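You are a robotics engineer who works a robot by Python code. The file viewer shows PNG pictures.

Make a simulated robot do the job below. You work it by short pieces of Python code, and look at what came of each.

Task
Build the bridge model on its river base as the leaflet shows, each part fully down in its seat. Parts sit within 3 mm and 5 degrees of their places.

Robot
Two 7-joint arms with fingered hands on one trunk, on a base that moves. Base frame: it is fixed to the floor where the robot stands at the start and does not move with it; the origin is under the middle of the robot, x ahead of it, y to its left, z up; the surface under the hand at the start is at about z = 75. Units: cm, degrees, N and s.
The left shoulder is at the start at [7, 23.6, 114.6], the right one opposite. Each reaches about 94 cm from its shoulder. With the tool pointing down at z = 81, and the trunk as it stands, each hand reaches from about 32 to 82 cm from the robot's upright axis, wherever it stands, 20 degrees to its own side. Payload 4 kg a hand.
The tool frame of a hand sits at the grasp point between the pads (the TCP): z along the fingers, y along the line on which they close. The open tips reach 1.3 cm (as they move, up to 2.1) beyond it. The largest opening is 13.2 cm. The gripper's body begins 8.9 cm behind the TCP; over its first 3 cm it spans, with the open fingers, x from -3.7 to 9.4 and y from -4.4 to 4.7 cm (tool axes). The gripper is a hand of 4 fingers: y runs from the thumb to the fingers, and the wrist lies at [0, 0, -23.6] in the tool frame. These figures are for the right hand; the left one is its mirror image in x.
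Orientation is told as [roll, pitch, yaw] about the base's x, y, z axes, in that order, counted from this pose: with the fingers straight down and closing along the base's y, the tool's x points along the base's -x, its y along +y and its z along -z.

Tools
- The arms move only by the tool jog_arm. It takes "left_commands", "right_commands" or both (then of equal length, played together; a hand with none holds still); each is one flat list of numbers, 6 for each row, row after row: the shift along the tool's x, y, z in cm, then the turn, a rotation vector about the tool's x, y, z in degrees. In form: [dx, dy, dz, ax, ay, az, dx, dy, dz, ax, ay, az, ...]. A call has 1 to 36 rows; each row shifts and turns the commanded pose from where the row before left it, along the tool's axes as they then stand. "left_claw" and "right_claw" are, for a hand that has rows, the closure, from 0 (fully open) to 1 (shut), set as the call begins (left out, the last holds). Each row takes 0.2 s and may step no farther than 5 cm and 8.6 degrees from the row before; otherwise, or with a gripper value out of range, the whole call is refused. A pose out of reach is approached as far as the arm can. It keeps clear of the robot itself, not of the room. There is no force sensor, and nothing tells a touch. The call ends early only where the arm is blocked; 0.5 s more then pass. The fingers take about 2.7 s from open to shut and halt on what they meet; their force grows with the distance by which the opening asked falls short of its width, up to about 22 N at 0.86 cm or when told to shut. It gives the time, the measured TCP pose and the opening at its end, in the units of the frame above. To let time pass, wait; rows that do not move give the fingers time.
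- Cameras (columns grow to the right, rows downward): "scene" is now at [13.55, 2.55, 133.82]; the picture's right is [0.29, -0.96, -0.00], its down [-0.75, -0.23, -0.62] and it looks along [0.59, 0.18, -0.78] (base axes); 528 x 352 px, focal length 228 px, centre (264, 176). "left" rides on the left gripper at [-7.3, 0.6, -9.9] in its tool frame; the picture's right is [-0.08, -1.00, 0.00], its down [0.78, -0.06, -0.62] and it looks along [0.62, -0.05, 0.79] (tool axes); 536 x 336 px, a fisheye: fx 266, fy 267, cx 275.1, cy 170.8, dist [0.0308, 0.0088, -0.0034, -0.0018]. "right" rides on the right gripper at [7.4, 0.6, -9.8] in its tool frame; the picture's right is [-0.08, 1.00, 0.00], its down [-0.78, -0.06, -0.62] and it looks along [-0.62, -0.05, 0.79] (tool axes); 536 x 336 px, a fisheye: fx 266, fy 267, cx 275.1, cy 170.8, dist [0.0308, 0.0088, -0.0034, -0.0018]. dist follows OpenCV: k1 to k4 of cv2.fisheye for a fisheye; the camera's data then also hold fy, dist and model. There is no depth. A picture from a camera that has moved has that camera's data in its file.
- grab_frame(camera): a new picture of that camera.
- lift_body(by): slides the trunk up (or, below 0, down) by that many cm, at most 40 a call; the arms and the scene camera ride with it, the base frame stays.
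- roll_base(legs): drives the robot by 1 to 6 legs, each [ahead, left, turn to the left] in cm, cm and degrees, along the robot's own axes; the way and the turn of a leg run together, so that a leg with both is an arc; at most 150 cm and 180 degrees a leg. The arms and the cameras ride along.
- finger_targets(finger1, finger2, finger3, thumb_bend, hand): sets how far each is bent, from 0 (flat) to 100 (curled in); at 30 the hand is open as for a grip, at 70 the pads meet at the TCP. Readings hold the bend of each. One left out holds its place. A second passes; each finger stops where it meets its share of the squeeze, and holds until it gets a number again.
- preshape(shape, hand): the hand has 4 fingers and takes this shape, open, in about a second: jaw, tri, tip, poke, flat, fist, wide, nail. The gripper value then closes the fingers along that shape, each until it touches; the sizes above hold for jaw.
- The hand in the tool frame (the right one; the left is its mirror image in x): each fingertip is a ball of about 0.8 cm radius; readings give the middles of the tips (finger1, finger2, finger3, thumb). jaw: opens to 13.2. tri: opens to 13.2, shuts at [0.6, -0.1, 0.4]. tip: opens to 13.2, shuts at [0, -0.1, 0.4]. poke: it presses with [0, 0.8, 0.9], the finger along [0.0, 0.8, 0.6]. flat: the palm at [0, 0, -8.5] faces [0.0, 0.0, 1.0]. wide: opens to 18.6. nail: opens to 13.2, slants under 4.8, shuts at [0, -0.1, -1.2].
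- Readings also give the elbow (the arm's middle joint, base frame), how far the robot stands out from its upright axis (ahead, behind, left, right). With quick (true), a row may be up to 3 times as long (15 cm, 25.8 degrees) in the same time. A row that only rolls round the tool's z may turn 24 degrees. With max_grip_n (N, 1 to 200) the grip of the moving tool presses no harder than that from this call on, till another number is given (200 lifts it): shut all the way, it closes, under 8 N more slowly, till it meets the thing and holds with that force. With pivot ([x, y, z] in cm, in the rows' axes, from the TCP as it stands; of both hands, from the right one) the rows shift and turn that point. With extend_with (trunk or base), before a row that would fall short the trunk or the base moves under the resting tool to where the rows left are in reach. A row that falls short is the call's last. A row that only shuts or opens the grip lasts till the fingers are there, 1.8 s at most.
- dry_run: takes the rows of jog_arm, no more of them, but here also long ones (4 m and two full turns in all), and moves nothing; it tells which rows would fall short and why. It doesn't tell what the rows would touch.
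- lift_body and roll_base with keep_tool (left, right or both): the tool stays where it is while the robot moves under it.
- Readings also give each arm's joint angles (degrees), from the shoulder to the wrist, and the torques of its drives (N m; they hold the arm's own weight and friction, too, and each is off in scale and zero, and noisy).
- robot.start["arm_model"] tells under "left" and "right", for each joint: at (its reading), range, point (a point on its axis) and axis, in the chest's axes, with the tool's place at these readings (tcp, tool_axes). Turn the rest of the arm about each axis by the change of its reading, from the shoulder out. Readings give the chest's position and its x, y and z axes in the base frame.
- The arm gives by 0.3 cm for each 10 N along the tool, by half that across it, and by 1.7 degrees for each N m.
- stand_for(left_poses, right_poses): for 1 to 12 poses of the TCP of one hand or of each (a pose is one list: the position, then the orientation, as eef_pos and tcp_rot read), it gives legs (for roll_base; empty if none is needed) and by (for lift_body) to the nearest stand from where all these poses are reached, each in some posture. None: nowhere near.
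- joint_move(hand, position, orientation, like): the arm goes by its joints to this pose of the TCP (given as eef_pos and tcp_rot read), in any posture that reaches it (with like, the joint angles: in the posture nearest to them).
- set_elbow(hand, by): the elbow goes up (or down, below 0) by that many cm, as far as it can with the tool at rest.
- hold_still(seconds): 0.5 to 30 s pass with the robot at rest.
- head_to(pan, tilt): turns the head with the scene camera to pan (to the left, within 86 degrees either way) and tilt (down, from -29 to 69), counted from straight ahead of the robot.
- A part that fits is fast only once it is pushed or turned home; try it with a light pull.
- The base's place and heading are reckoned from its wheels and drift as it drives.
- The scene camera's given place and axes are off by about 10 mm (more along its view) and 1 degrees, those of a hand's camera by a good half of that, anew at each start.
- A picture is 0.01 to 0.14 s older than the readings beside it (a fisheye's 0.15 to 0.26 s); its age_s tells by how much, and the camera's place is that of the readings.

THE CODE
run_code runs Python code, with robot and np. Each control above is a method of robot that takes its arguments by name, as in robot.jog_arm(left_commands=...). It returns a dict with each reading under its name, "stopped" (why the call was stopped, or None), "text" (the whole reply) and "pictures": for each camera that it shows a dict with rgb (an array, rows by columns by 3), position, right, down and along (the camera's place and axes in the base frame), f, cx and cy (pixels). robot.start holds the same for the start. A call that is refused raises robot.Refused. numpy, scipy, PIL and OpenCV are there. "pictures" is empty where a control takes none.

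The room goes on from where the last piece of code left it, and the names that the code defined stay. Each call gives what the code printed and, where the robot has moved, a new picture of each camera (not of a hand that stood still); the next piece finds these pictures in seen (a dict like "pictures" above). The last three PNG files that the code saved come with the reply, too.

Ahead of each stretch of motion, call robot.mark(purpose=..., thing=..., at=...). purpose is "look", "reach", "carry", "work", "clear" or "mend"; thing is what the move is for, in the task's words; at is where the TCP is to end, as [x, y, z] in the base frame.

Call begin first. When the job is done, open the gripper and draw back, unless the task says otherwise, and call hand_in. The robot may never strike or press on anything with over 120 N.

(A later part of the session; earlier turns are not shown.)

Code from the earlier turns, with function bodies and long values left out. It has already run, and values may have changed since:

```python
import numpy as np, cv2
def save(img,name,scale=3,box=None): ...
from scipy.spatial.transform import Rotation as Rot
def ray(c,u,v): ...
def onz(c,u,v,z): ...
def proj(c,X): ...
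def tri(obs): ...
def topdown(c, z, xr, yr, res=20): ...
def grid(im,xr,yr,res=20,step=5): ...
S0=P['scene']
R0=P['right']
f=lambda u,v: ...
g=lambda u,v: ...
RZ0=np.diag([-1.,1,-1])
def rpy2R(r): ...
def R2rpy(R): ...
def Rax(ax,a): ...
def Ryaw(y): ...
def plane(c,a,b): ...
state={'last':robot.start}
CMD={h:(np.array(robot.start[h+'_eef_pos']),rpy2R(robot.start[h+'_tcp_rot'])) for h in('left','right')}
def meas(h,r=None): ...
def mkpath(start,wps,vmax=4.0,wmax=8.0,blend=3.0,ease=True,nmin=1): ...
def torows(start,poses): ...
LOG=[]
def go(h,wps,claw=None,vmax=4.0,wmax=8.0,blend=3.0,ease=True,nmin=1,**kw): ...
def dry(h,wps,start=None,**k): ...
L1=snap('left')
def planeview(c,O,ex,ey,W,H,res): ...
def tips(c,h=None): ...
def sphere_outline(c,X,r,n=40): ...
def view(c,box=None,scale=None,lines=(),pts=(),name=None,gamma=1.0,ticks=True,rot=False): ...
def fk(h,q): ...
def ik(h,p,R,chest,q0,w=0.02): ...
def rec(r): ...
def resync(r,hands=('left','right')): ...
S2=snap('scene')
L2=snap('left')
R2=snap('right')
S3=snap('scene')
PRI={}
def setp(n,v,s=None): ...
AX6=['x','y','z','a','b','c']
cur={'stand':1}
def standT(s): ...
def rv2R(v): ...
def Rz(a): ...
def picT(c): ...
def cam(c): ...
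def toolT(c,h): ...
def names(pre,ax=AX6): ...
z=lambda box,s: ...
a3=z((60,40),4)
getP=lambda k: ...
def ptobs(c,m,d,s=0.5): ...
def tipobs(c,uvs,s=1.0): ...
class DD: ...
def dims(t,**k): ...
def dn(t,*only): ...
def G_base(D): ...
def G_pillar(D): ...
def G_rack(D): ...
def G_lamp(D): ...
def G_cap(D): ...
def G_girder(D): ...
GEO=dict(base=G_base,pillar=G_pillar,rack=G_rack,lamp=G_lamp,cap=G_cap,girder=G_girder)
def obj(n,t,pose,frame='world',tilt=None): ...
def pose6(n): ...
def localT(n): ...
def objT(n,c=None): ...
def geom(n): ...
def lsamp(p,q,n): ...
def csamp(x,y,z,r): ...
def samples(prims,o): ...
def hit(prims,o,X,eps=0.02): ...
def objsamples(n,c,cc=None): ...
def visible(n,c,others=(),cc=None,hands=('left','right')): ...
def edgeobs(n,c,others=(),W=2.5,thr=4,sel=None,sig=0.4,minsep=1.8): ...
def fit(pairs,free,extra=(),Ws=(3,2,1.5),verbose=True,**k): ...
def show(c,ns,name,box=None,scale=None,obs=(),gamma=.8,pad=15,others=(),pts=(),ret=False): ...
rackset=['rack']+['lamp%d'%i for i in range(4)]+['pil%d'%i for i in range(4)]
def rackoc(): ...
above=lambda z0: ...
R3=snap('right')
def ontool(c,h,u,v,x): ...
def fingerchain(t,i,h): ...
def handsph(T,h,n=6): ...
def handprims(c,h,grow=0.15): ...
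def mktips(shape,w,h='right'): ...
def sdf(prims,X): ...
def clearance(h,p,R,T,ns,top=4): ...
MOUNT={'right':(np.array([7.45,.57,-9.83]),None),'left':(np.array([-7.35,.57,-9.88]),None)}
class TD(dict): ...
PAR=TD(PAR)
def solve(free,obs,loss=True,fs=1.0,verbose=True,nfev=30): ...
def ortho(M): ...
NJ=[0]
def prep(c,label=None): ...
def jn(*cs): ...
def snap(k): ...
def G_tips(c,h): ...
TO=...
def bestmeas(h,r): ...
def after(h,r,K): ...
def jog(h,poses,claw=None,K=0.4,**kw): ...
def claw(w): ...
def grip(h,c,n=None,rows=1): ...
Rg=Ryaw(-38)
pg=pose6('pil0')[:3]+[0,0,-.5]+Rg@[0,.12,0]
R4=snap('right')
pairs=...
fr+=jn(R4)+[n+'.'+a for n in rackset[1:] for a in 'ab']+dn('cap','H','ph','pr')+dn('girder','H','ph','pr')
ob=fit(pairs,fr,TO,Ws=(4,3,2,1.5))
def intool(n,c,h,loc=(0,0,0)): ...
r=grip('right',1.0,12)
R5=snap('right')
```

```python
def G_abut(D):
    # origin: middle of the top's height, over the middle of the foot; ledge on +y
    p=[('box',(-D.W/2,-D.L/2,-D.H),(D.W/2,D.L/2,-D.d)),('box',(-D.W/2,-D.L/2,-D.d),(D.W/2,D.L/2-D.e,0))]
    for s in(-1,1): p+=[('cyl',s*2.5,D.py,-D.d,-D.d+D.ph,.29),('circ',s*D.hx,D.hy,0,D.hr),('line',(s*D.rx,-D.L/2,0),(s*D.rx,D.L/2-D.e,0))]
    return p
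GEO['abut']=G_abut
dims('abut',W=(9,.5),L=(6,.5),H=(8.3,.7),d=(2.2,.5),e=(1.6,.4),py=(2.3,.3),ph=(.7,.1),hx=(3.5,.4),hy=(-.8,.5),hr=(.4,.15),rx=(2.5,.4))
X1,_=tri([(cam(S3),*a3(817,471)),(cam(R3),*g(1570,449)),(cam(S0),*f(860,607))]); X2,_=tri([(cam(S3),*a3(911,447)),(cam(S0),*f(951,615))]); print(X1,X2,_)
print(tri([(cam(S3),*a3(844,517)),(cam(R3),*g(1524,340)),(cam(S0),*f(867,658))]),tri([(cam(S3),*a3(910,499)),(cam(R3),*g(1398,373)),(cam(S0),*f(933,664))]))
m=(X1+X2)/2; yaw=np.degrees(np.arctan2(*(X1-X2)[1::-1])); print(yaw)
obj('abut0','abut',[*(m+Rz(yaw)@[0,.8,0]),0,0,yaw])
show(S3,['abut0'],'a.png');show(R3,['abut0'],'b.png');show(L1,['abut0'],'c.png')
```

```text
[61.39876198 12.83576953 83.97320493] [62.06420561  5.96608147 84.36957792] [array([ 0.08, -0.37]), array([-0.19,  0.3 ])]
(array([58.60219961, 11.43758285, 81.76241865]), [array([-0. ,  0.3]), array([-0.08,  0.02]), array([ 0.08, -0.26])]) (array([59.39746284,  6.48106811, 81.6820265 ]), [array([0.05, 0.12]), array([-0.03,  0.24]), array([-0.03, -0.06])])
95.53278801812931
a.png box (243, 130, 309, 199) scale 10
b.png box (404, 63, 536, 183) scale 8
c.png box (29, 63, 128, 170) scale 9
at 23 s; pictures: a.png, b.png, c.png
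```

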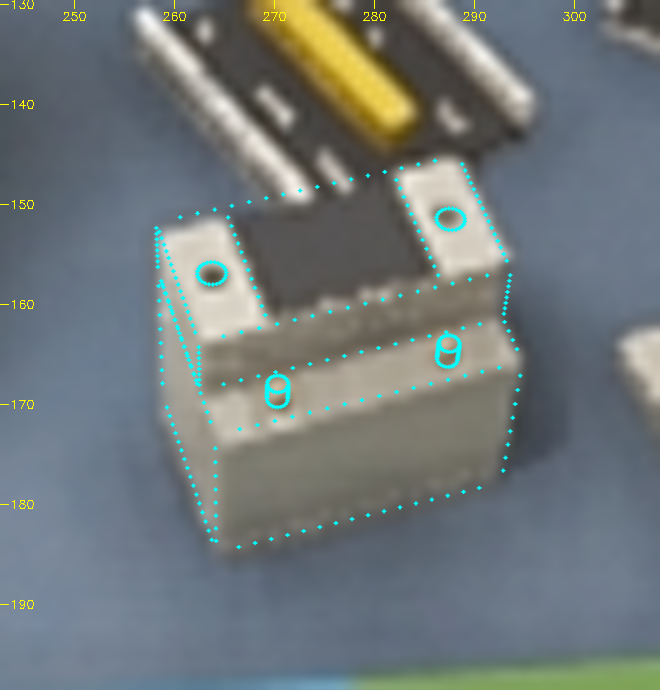

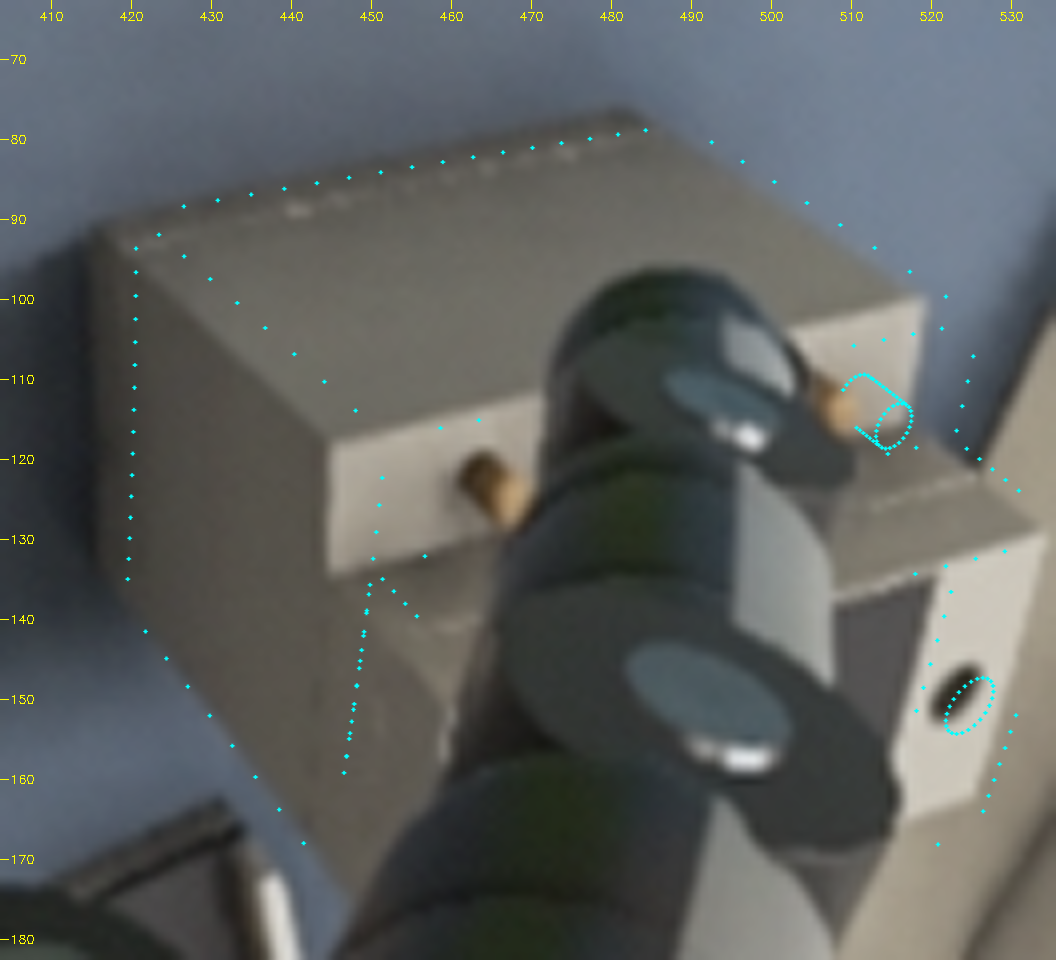

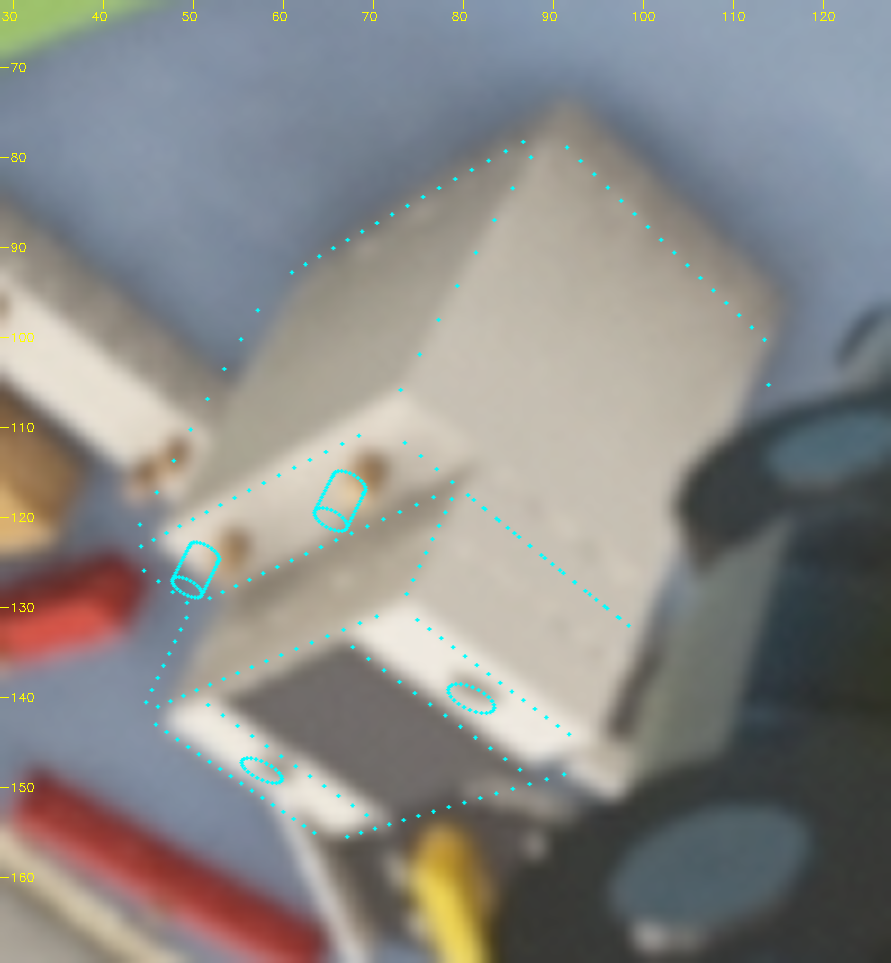

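```python
PAR['abut0.z']=83.95;PAR['D_abut.H']=8.95;PAR['D_abut.d']=2.7;PAR['D_abut.e']=1.8;PAR['abut0.c']=98;PAR['D_abut.py']=2.1
PRI['D_abut.H']=(9,.5);PRI['D_abut.d']=(2.7,.5)
ob=fit([('abut0',c) for c in(S0,S2,S3,R0,R2,R3,R4,L1,L2)],names('abut0','xyzc')+dn('abut'),Ws=(4,3,2,1.5))
show(R3,['abut0'],'b.png',obs=ob)
def basept(x,y,z=0): p,R=objT('base'); return p+R@np.array([x,y,z],float)
def pathclear(h,wps,T,ns,**k):
    ps=mkpath(CMD[h],wps,**k); m={}
    for i,(p,R) in enumerate(ps):
        for n,d in clearance(h,p,R,T,ns,99): 
            if n not in m or d<m[n][0]: m[n]=(d,i)
    print(len(ps),'rows',sorted(m.items(),key=lambda x:x[1])[:5])
hole=basept(2.5,-5.5); Rp=Ryaw(-24)
p0=CMD['right'][0]; tgt=hole+[0,0,7.2]+Rp@[0,.15,0]
wps=[(p0+[0,0,3],CMD['right'][1]),(p0+[-2,3,7],Ryaw(-33)),(hole+[0,-4,11],Rp),(tgt,Rp)]
pathclear('right',wps,state['last']['right_fingertips'],['abut0','base','cap0']+rackset[:5]+rackset[6:],vmax=3,blend=1.5)
print(np.round([p for p,R in mkpath(CMD['right'],wps,vmax=3,blend=1.5)],2))
```

```text
rms 0.88 n 1149
   abut0 x=60.99(0.01) y=9.24(0.00) z=83.98(0.01) c=98.02(0.06)
   D_abut W=8.98(0.01) L=5.60(0.01) H=9.04(0.01) d=2.75(0.01) e=1.69(0.01) py=1.96(0.01) ph=0.80(0.03) hx=3.48(0.02) hy=-0.88(0.02) hr=0.39(0.01) rx=2.55(0.01)
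b.png box (400, 61, 536, 180) scale 8
13 rows [('pil1', (1.43, 0)), ('lamp0', (2.39, 0)), ('abut0', (4.11, 4)), ('rack', (4.59, 0)), ('lamp1', (4.73, 0))]
[[54.67 -9.51 82.53]
 [54.13 -8.71 85.11]
 [53.04 -7.04 87.27]
 [52.19 -4.62 88.01]
 [51.46 -1.77 87.95]
 [50.74  1.08 87.89]
 [50.02  3.94 87.83]
 [49.29  6.79 87.78]
 [48.57  9.64 87.72]
 [47.92 12.42 87.47]
 [47.82 14.69 85.83]
 [47.84 16.19 84.45]
 [47.85 16.84 83.86]]
at 23 s; pictures: b.png
```

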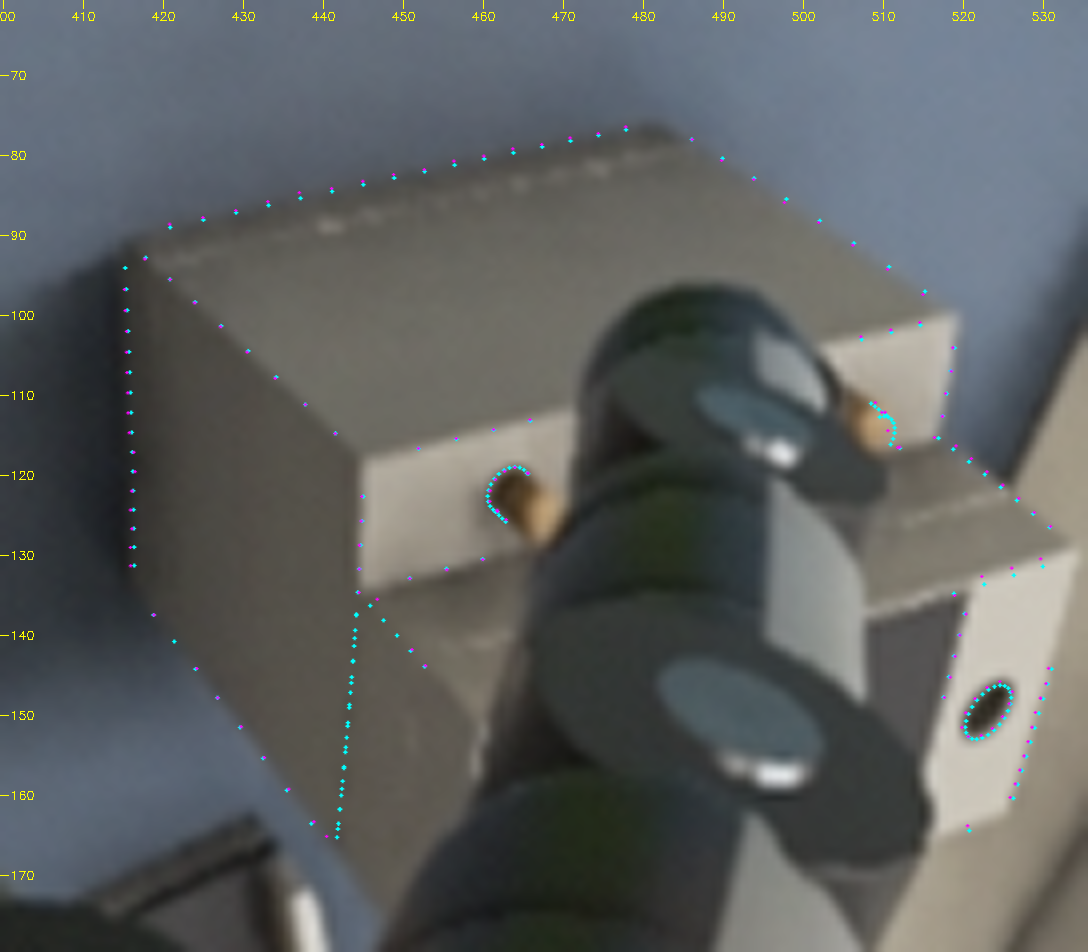

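```python
def lifted(h,steps):
    p,R=CMD[h]; return [(p+[0,0,z_],R) for z_ in np.cumsum(steps)]
def carry(h,steps,wps,claw=None,**k):
    pre=lifted(h,steps); kk={a:k.pop(a) for a in('vmax','wmax','blend') if a in k}
    ps=pre+mkpath(pre[-1],wps,**kk)
    while len(ps)>36: jog(h,ps[:30],claw,K=0,**k); ps=ps[30:]
    return jog(h,ps,claw,**k)
robot.mark(purpose='carry',thing='pillar 1',at=list(np.round(hole+[0,0,4.5],1)))
r=carry('right',[.7,1.3],[(p0+[0,0,4.5],CMD['right'][1]),(p0+[-2,4,6.5],Ryaw(-33)),(hole+[0,-3,10],Rp),(tgt,Rp)],vmax=3,blend=1.5)
R6=snap('right');S6=snap('scene');L6=snap('left')
view(cam(R6),(180,30,380,200),6,name='a.png',gamma=.7); view(cam(S6),(210,140,320,250),9,name='b.png',gamma=.7); view(cam(L6),(230,200,340,320),8,name='c.png')
```

```text
right t=26.6 pos [47.93 16.94 84.09] rot [  0.2  -0.2 -24.3] err [0.08 0.1  0.23] [ 0.1 -0.3 -0.3] w 1.34 
a.png box (180, 30, 380, 200) scale 6
b.png box (210, 140, 320, 250) scale 9
c.png box (230, 200, 340, 320) scale 8
at 27 s; pictures: scene, right, a.png, b.png, c.png
```

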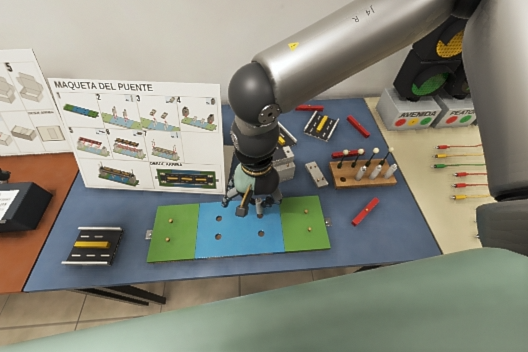

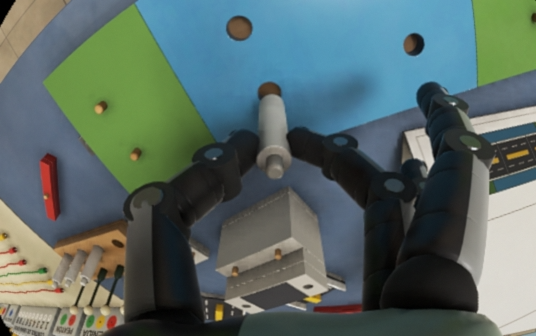

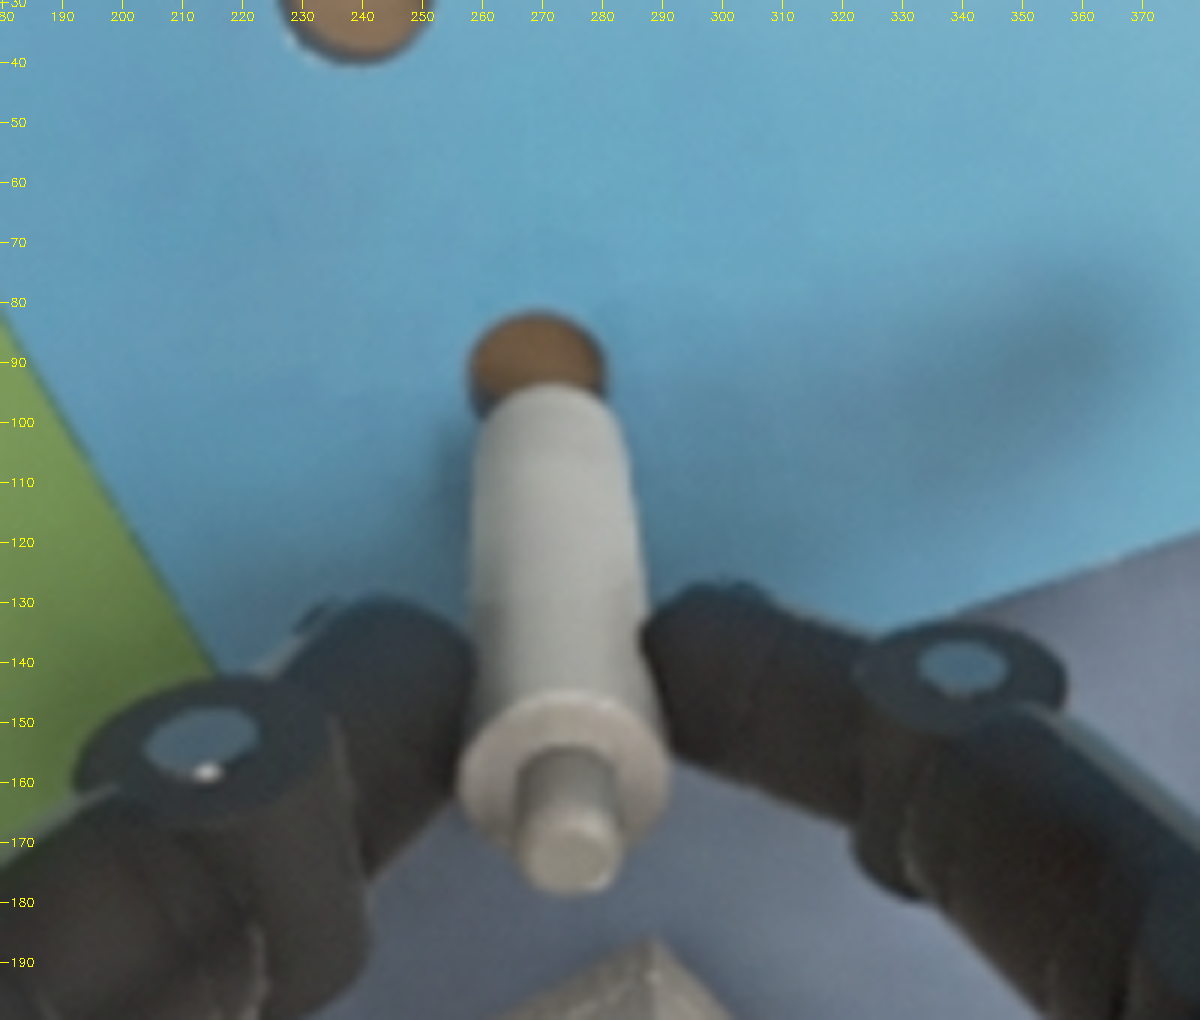

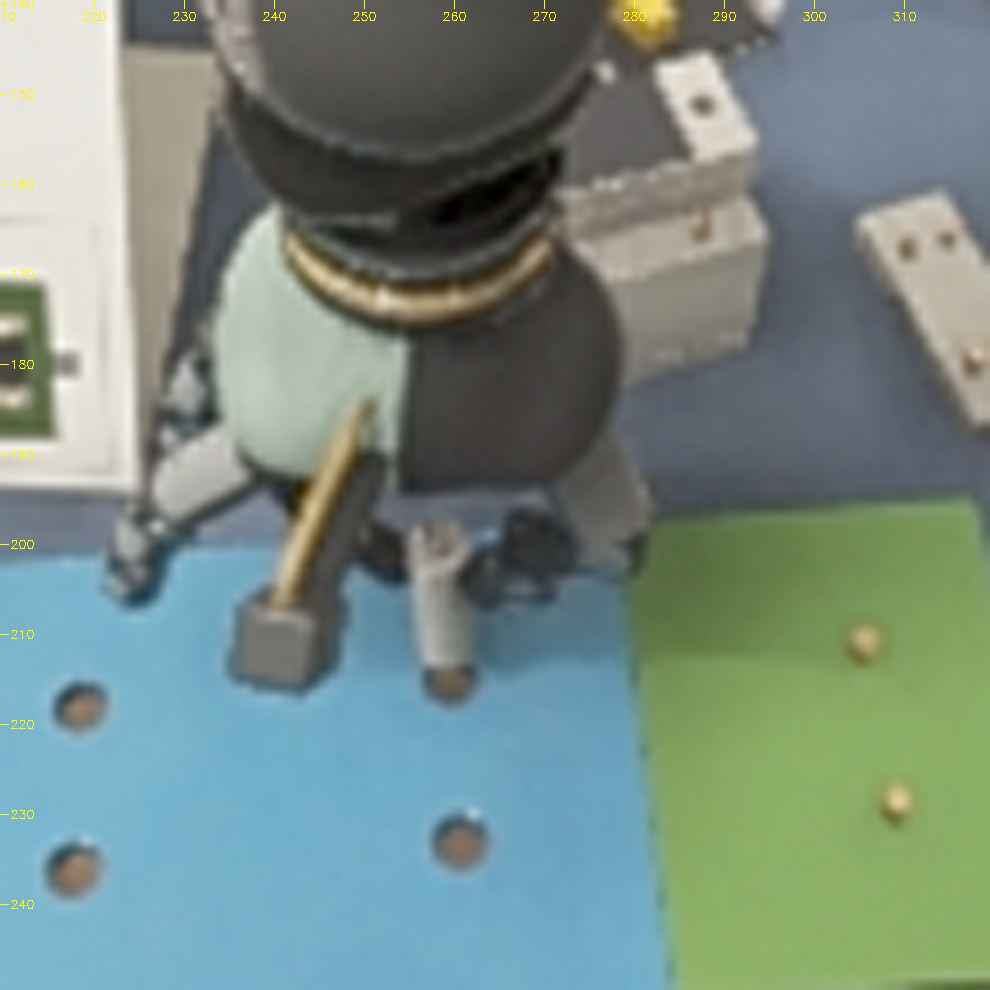

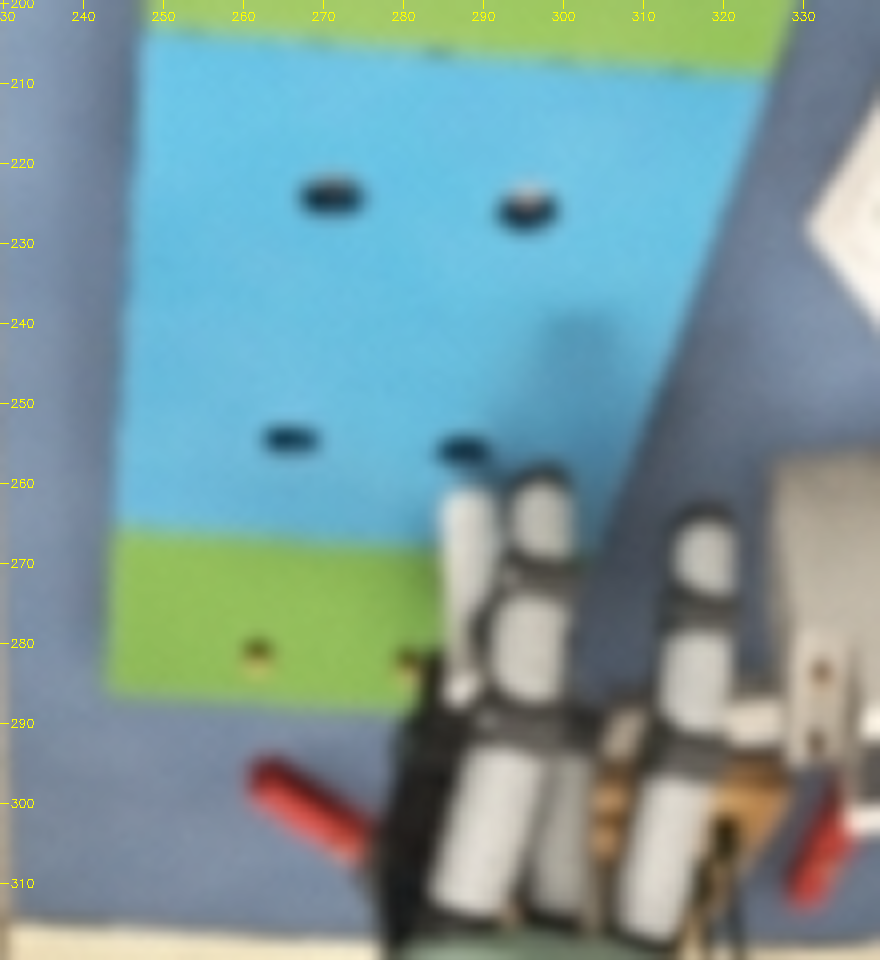

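```python
def G_pillar(D): return [('cyl',0,0,-D.L1,0,D.r),('cyl',0,0,0,D.h2,D.r2),('cyl',0,0,-D.L,-D.L1,D.r3)]
GEO['pillar']=G_pillar
dims('pillar',L1=(5,.1),r3=(.72,.1),L=(6.2,.4))
def held(n,t,h,src=None,c=None,pose=None):
    if pose is None:
        p,R=toolT(c,h); q,Q=objT(src,c); R=R@RZ0; M=R.T@Q; yaw=np.degrees(np.arctan2(M[1,0],M[0,0])); rv=Rot.from_matrix(M@Rz(-yaw)).as_rotvec(degrees=True)
        pose=[*(R.T@(q-p)),rv[0],rv[1],yaw]
    obj(n,t,pose,frame=h)
held('H','pillar','right',pose=[.15,-.1,.65,0,-1,0]); PRI['H.z']=(.65,.08)
pairs+=[('base',R6,['H']),('abut0',R6,['H']),('abut0',R3),('abut0',S3),('abut0',L1),('base',S6,['H']),('base',L6,['H'])]
hp=[('H',R6),('H',S6),('H',L6)]
fr+=jn(R6,S6,L6)+names('abut0','xyzc')
ob=fit(pairs+hp,fr+names('H','xyzab')+dn('pillar','L','r3'),TO,Ws=(3,2,1.5),verbose=2)
show(R6,['H','base'],'a.png',box=(220,10,340,190),obs=ob,gamma=.7);show(L6,['H','base'],'b.png',box=(255,240,315,300),obs=ob);show(S6,['H','base'],'c.png',box=(235,185,285,240),obs=ob)
```

```text
rms 0.78 n 5943
   cam_left x=-0.59(0.03) y=0.09(0.03) z=-0.76(0.04) a=-0.07(0.06) b=0.60(0.07) c=-0.58(0.07)
   cam_right x=-0.11(0.03) y=0.78(0.02) z=-0.22(0.04) a=-0.07(0.06) b=0.37(0.06) c=0.16(0.06)
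   cam_scene x=0.63(0.07) y=0.60(0.09) z=-0.67(0.06) a=0.40(0.10) b=0.05(0.08) c=0.56(0.08)
   st0 x=0.08(0.04) y=-0.06(0.06) c=-0.10(0.05)
   base x=45.96(0.03) y=22.41(0.03) z=76.68(0.04) c=-6.31(0.05)
   D_base hr=0.82(0.00)
   rack x=56.30(0.05) y=-16.49(0.03) z=76.70(0.05) c=-6.29(0.07)
   D_rack W=9.06(0.02) L=18.05(0.02)
   D_pillar r=0.79(0.00) r2=0.37(0.00) h2=0.85(0.01) L=6.11(0.06) r3=0.81(0.01)
   D_lamp R=0.71(0.00) r=0.21(0.00) a=5.65(0.02) r2=0.62(0.00)
   D_cap L=9.06(0.02) W=3.21(0.01) px=2.51(0.01) py=0.80(0.00) H=1.41(0.02) ph=0.71(0.01) pr=0.29(0.00)
   D_girder L=10.80(0.02) W=1.41(0.01) H=1.48(0.01) ph=0.53(0.01) pr=0.25(0.00)
   lamp0 x=59.28(0.04) y=-10.17(0.03) z=83.83(0.04) a=-0.12(0.09) b=-0.19(0.16)
   lamp1 x=58.82(0.04) y=-14.56(0.03) z=83.82(0.04) a=-0.13(0.13) b=-0.04(0.16)
   lamp2 x=58.34(0.05) y=-18.93(0.03) z=83.80(0.04) a=0.16(0.17) b=0.37(0.15)
   lamp3 x=57.86(0.05) y=-23.31(0.04) z=83.79(0.05) a=0.07(0.20) b=0.13(0.17)
   pil0 x=54.68(0.04) y=-9.64(0.03) z=81.68(0.04) a=-0.68(0.13) b=-0.95(0.21)
   pil1 x=54.22(0.04) y=-14.03(0.03) z=81.63(0.04) a=-0.09(0.26) b=-0.25(0.37)
   pil2 x=53.72(0.05) y=-18.39(0.04) z=81.65(0.05) a=-0.67(0.45) b=-0.72(0.37)
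   pil3 x=53.26(0.05) y=-22.80(0.04) z=81.57(0.05) a=-1.26(0.57) b=-0.51(0.33)
   cap0 x=58.57(0.04) y=-2.79(0.03) z=76.15(0.05) c=8.67(0.08)
   gir0 x=44.07(0.04) y=-12.33(0.03) z=76.42(0.04) c=31.19(0.10)
   gir1 x=64.57(0.05) y=-15.65(0.03) z=76.35(0.05) c=-1.89(0.11)
   abut0 x=61.03(0.03) y=9.20(0.03) z=83.98(0.04) c=98.16(0.08)
   H x=0.06(0.03) y=-0.09(0.02) z=0.73(0.04) a=-1.39(0.08) b=-0.54(0.29)
a.png box (220, 10, 340, 190) scale 5
b.png box (255, 240, 315, 300) scale 10
c.png box (235, 185, 285, 240) scale 10
at 27 s; pictures: a.png, b.png, c.png
```

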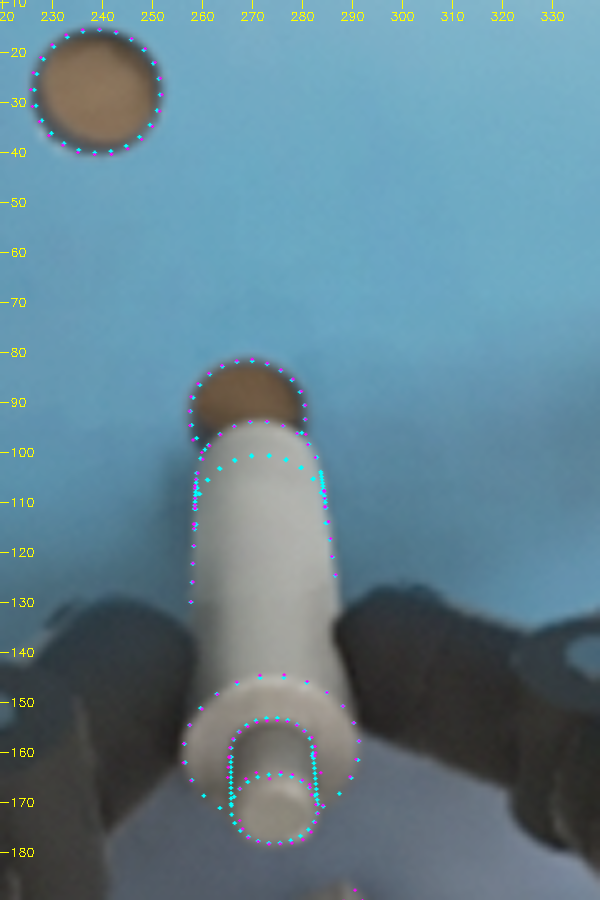

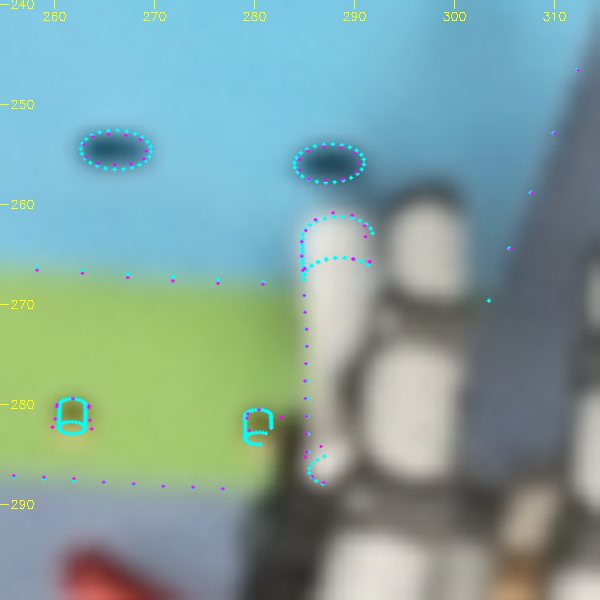

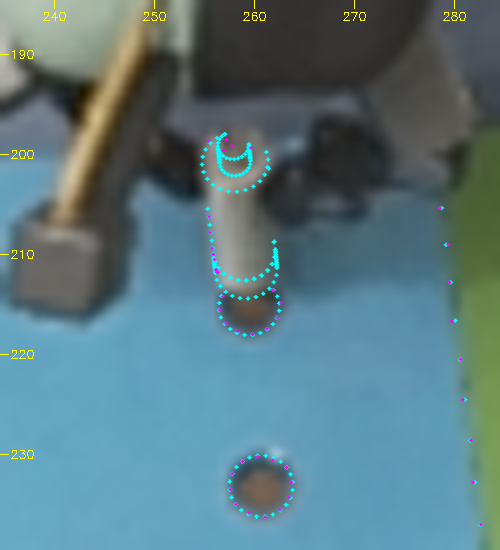

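```python
def G_pillar(D): return [('cyl',0,0,-D.L,0,D.r),('cyl',0,0,0,D.h2,D.r2)]
GEO['pillar']=G_pillar; PAR['D_pillar.L']=6.15
def tocmd(dp,dR):
    Rs,ts=standT(cur['stand']); return Rs.T@dp,Rs.T@dR@Rs
def aligned(h,n,c,pt,Rt=None,loc=(0,0,0),verbose=True):
    """command pose that puts point loc of held part n at pt, with axes Rt (None: upright, yaw kept)"""
    q,Q=objT(n,c); p,R=toolT(c,h); x=q+Q@np.array(loc,float)
    if Rt is None:
        ax=np.cross(Q[:,2],[0,0,1.]); dR=rv2R(np.degrees(ax))
    else: dR=Rt@Q.T
    pn=np.array(pt)+dR@(p-x)
    if verbose: print('part off target by',np.round(x-pt,2),'turn needed',np.round(Rot.from_matrix(dR).as_rotvec(degrees=True),1))
    dp,dRc=tocmd(pn-p,dR); return CMD[h][0]+dp,dRc@CMD[h][1]
hole=basept(2.5,-5.5)
tp=aligned('right','H',R6,hole+[0,0,.35],None,(0,0,-6.15))
r=go('right',[tp],vmax=1,K=0)
R7=snap('right');L7=snap('left')
def hoverfit(h,n,cs,world,axes='xyzab',Ws=(3,2,1.5),extra=(),hk={},show_=True):
    pr=[(n,c,world,hk) for c in cs]+[(w,c,[n]+list(world)) for c in cs for w in world]
    return fit(pr,names(n,axes)+jn(*cs)+list(extra),Ws=Ws,verbose=True)
PRI['H.z']=(.73,.05)
ob=hoverfit('right','H',[R7,L7],['base','abut0'])
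tp=aligned('right','H',R7,hole,None,(0,0,-6.15))
show(R7,['H','base'],'a.png',box=(235,70,315,190),obs=ob,gamma=.7);show(L7,['H','base'],'b.png',box=(255,240,315,300),obs=ob)
```

```text
part off target by [0.17 0.08 1.61] turn needed [1.4 0.1 0. ]
right t=27.7 pos [47.78 16.73 82.55] rot [  1.1   0.7 -24.4] err [0.06 0.06 0.2 ] [-0.1  0.2 -0.3] w 1.34 
rms 1.03 n 758
   H x=0.04(0.02) y=-0.08(0.00) z=0.76(0.03) a=-1.45(0.08) b=-0.71(0.14)
part off target by [ 0.05 -0.17  0.49] turn needed [ 0.2 -0.1  0. ]
a.png box (235, 70, 315, 190) scale 8
b.png box (255, 240, 315, 300) scale 10
at 28 s; pictures: scene, right, a.png, b.png
```

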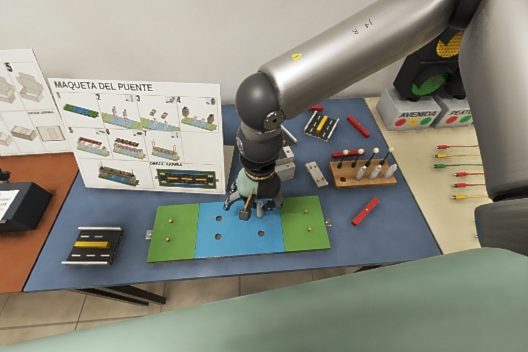

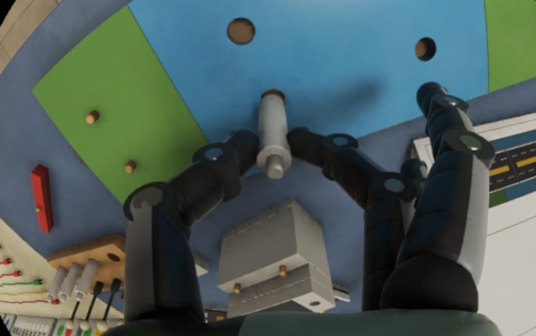

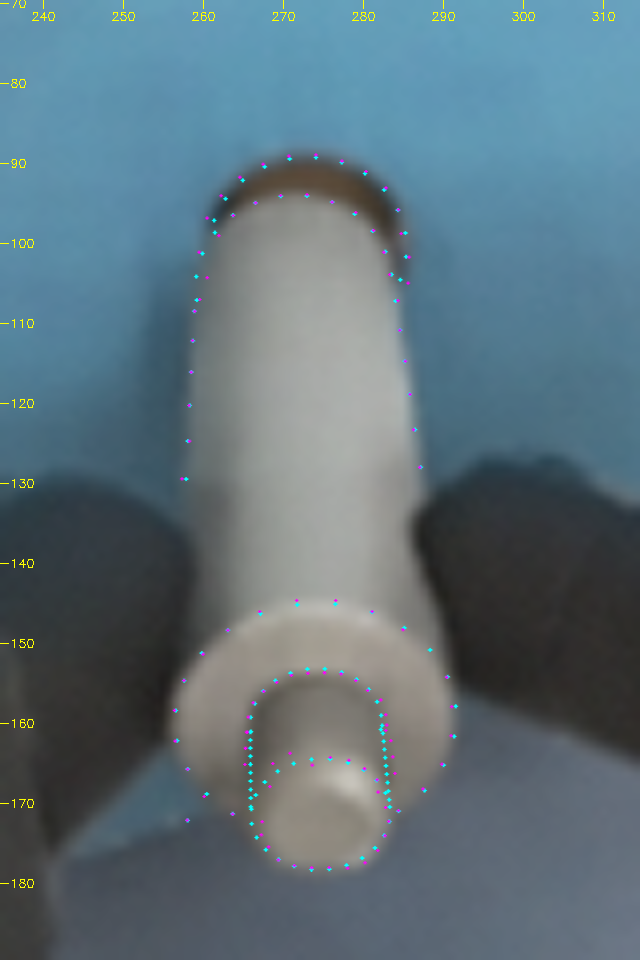

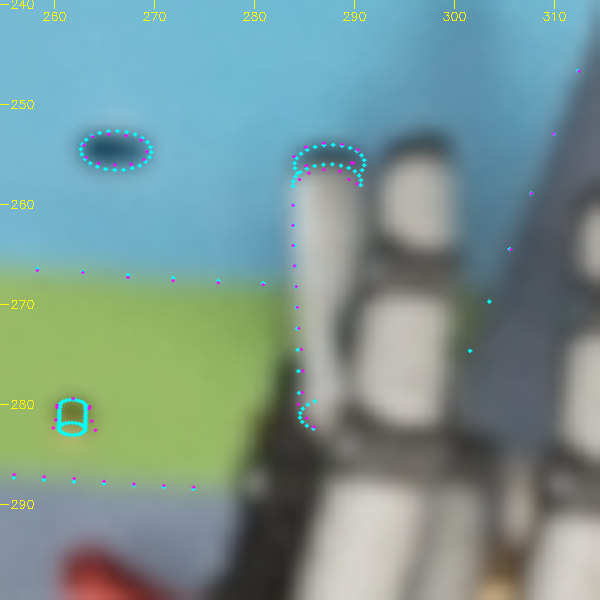

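```python
print([np.round(pose6(c['jit']),2) for c in (R6,R7,L6,L7)])
tp=aligned('right','H',R7,hole+[0,0,.15],None,(0,0,-6.15))
r=go('right',[(tp[0],CMD['right'][1])],vmax=1,K=0)
R8=snap('right');L8=snap('left')
ob=hoverfit('right','H',[R8,L8],['base','abut0'])
tp=aligned('right','H',R8,hole,None,(0,0,-6.15)); print(np.round(pose6(R8['jit']),2))
for c in(R6,R7,R8): print(c['state']['right_joint angles'],np.round(toolT(c,'right')[0],2),np.round(R2rpy(toolT(c,'right')[1]),2))
show(R8,['H','base'],'a.png',box=(235,70,315,190),obs=ob,gamma=.7)
```

```text
[array([ 0.03,  0.05, -0.  ,  0.06,  0.06, -0.  ]), array([ 0.08, -0.08,  0.11,  0.06, -0.01, -0.02]), array([ 0.  ,  0.  , -0.02,  0.01,  0.  ,  0.01]), array([ 0.04, -0.06, -0.04,  0.04,  0.04,  0.  ])]
part off target by [ 0.05 -0.17  0.34] turn needed [ 0.2 -0.1  0. ]
right t=28.2 pos [47.79 16.76 82.07] rot [  1.1   0.6 -24.4] err [ 0.13 -0.06  0.06] [-0.2  0.1 -0.3] w 1.34 
rms 1.16 n 571
   H x=0.07(0.02) y=-0.09(0.00) z=0.72(0.03) a=-1.47(0.08) b=-0.52(0.14)
part off target by [ 0.07 -0.01  0.05] turn needed [ 0.  -0.3  0. ]
[ 0.14 -0.02  0.15  0.26  0.08 -0.34]
[112.6, 17.2, -112.3, 125.8, -65.2, 8.5, 130.6] [47.99 17.01 84.05] [  0.19  -0.12 -24.28]
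[110.4, 18.3, -113.5, 126.0, -63.9, 5.7, 129.4] [47.9  16.63 82.56] [  1.21   0.74 -24.31]
[110.0, 18.0, -113.7, 125.8, -63.8, 5.2, 129.5] [47.92 16.79 82.16] [  1.31   0.83 -24.67]
a.png box (235, 70, 315, 190) scale 8
at 28 s; pictures: scene, right, a.png
```

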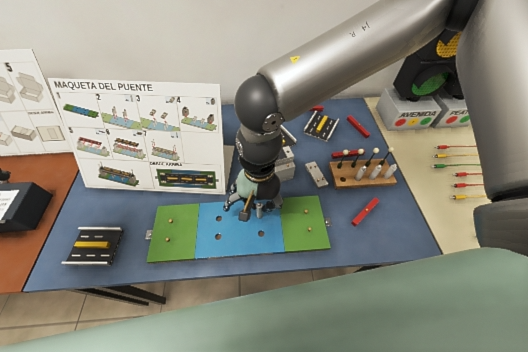

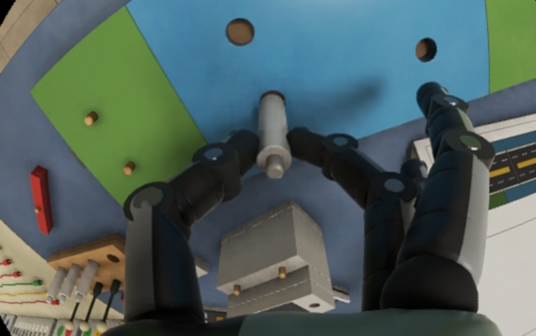

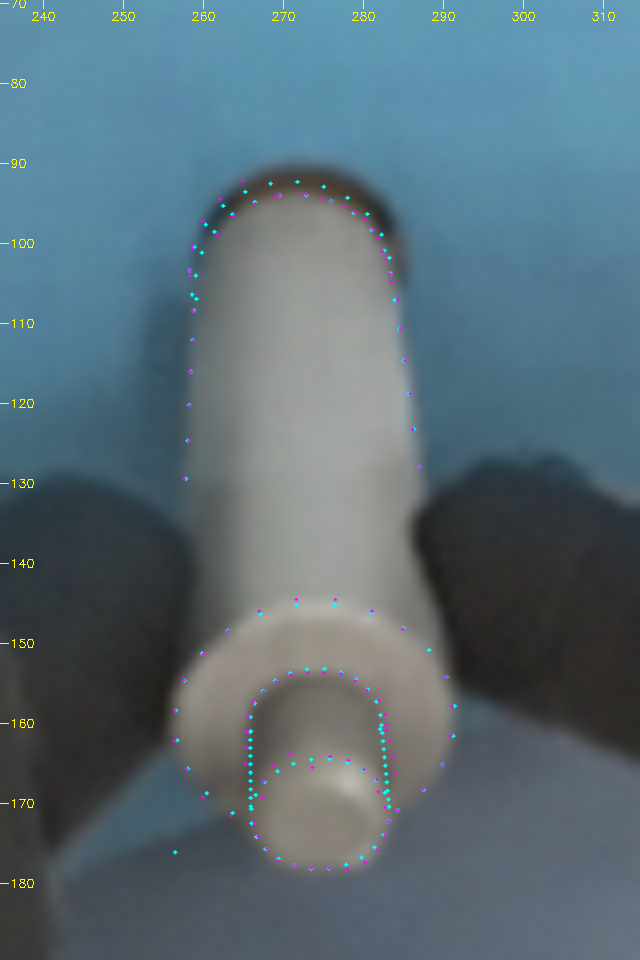

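```python
def loosen(c,s=.1,a=.15):
    for k in AX6: PRI[c['jit']+'.'+k]=(0,s if k in'xyz' else a)
def locate(c,world,others=(),Ws=(6,4,2.5,1.5),verbose=False,reset=True,**k):
    loosen(c)
    if reset:
        for n in jn(c): PAR[n]=0.
    ob=fit([(w,c,list(others)+list(world)) for w in world],jn(c),Ws=Ws,verbose=verbose,**k)
    print('locate',c['name'],np.round(pose6(c['jit']),2),'rms %.2f'%np.sqrt(np.mean(np.concatenate([np.minimum(o()**2,9) for o in ob]))),[len(o.idx) for o in ob])
    return ob
for c in(R6,R7,R8):
    ob=locate(c,['base','abut0','gir0'],['H']); print(np.round(toolT(c,'right')[0],2),np.round(R2rpy(toolT(c,'right')[1]),2)); tp=aligned('right','H',c,hole,None,(0,0,-6.15))
show(R8,['H','base','abut0','gir0'],'a.png',box=(0,0,536,336),scale=3,obs=ob,gamma=.7)
show(R8,['H','base'],'b.png',box=(235,70,315,190),obs=ob,gamma=.7)
```

```text
locate right [ 0.03  0.05  0.    0.05  0.08 -0.02] rms 1.10 [161, 282, 97]
[47.99 17.01 84.06] [  0.18  -0.11 -24.29]
part off target by [0.18 0.08 1.95] turn needed [1.4 0.  0. ]
locate right [ 0.09 -0.08  0.11  0.07  0.02 -0.01] rms 1.19 [156, 233, 98]
[47.9  16.63 82.56] [  1.21   0.77 -24.3 ]
part off target by [ 0.05 -0.18  0.45] turn needed [ 0.1 -0.3  0. ]
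locate right [ 0.09 -0.14  0.36  0.11 -0.    0.01] rms 1.19 [155, 204, 102]
[47.9  16.69 82.39] [  1.21   0.69 -24.32]
part off target by [ 0.06 -0.13  0.27] turn needed [ 0.2 -0.3 -0. ]
a.png box (0, 0, 536, 336) scale 3
b.png box (235, 70, 315, 190) scale 8
at 28 s; pictures: a.png, b.png
```

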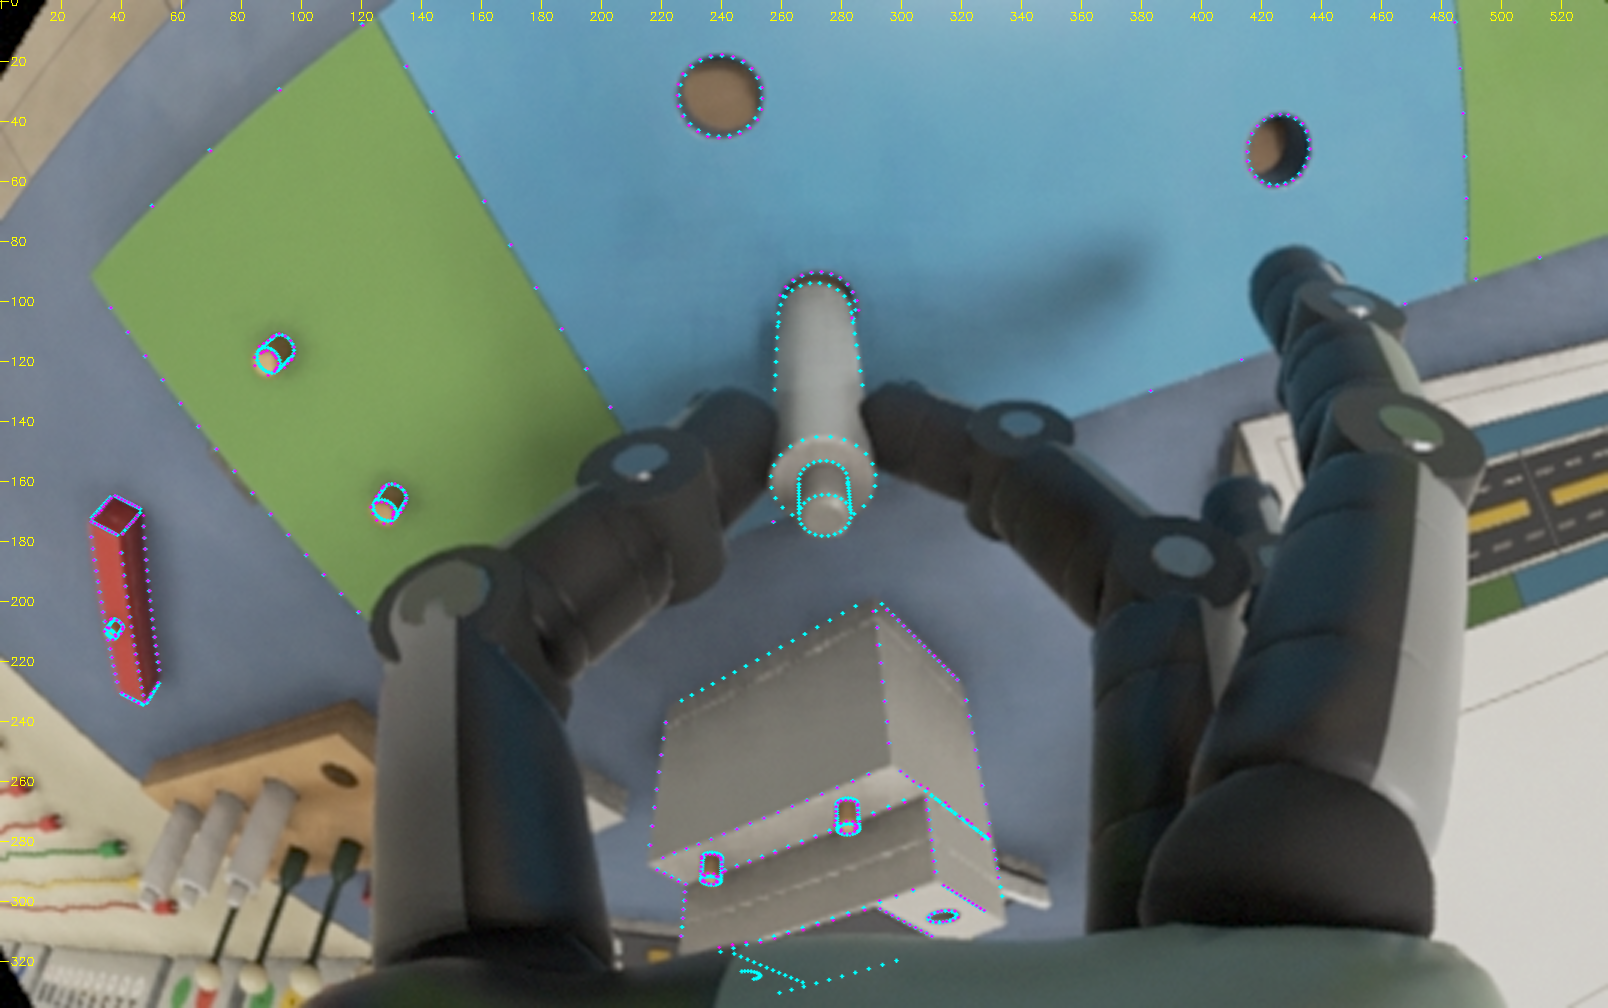

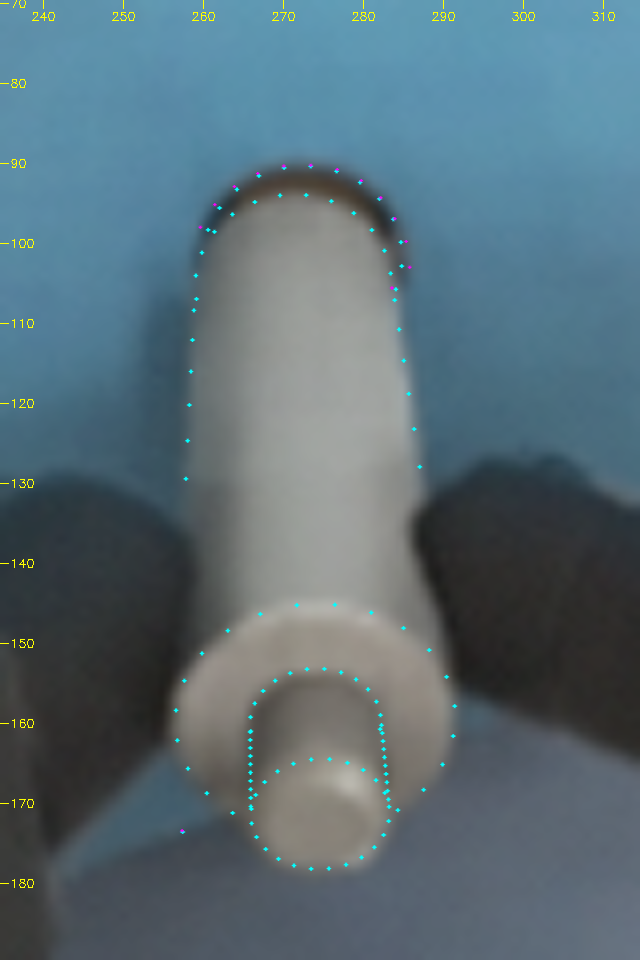

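```python
rr=robot.grab_frame(camera='right'); print(rr['text']); print({k:v for k,v in rr.items() if k not in('pictures','text')})
c=rr['pictures']['right']; print(np.abs(c['rgb'].astype(int)-R8['rgb']).mean(),c['age_s'],c['position'])
R9=snap('right')
ob=locate(R9,['base','abut0','gir0'],['H']); print(np.round(toolT(R9,'right')[0],2)); tp=aligned('right','H',R9,hole,None,(0,0,-6.15))
print([(c['name'],c['t'],np.round(np.abs(c['rgb'].astype(int)-R8['rgb']).mean(),2)) for c in LOG[-8:] if c['name']=='right'])
```

```text
taken
{'stopped': None, 'taken': ''}
5.178212360814973 0.209 [41.29 20.22 91.96]
locate right [ 0.1  -0.14  0.36  0.11  0.01  0.01] rms 1.20 [156, 212, 102]
[47.9  16.69 82.39]
part off target by [ 0.06 -0.13  0.27] turn needed [ 0.2 -0.3  0. ]
[('right', 26.6, np.float64(15.15)), ('right', 27.7, np.float64(5.82)), ('right', 28.2, np.float64(0.0)), ('right', 28.2, np.float64(10.1))]
at 28 s; pictures: none, as the robot has not moved
```

```python
r=robot.hold_still(seconds=0.5); rec(r); print(r['right_eef_pos'],r['right_tcp_rot'],r['right_joint angles'])
R9=snap('right')
ob=locate(R9,['base','abut0','gir0'],['H']); print(np.round(toolT(R9,'right')[0],2)); tp=aligned('right','H',R9,hole,None,(0,0,-6.15))
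show(R9,['H','base'],'b.png',box=(235,70,315,190),obs=ob,gamma=.7)
```

```text
[47.78, 16.75, 82.08] [1.1, 0.7, -24.4] [110.0, 18.0, -113.7, 125.8, -63.8, 5.3, 129.5]
locate right [-0.02 -0.01  0.09  0.08 -0.1   0.01] rms 1.22 [152, 213, 97]
[47.79 16.8  82.13]
part off target by [-0.04 -0.01  0.02] turn needed [ 0.2 -0.2  0. ]
b.png box (235, 70, 315, 190) scale 8
at 29 s; pictures: scene, b.png
```

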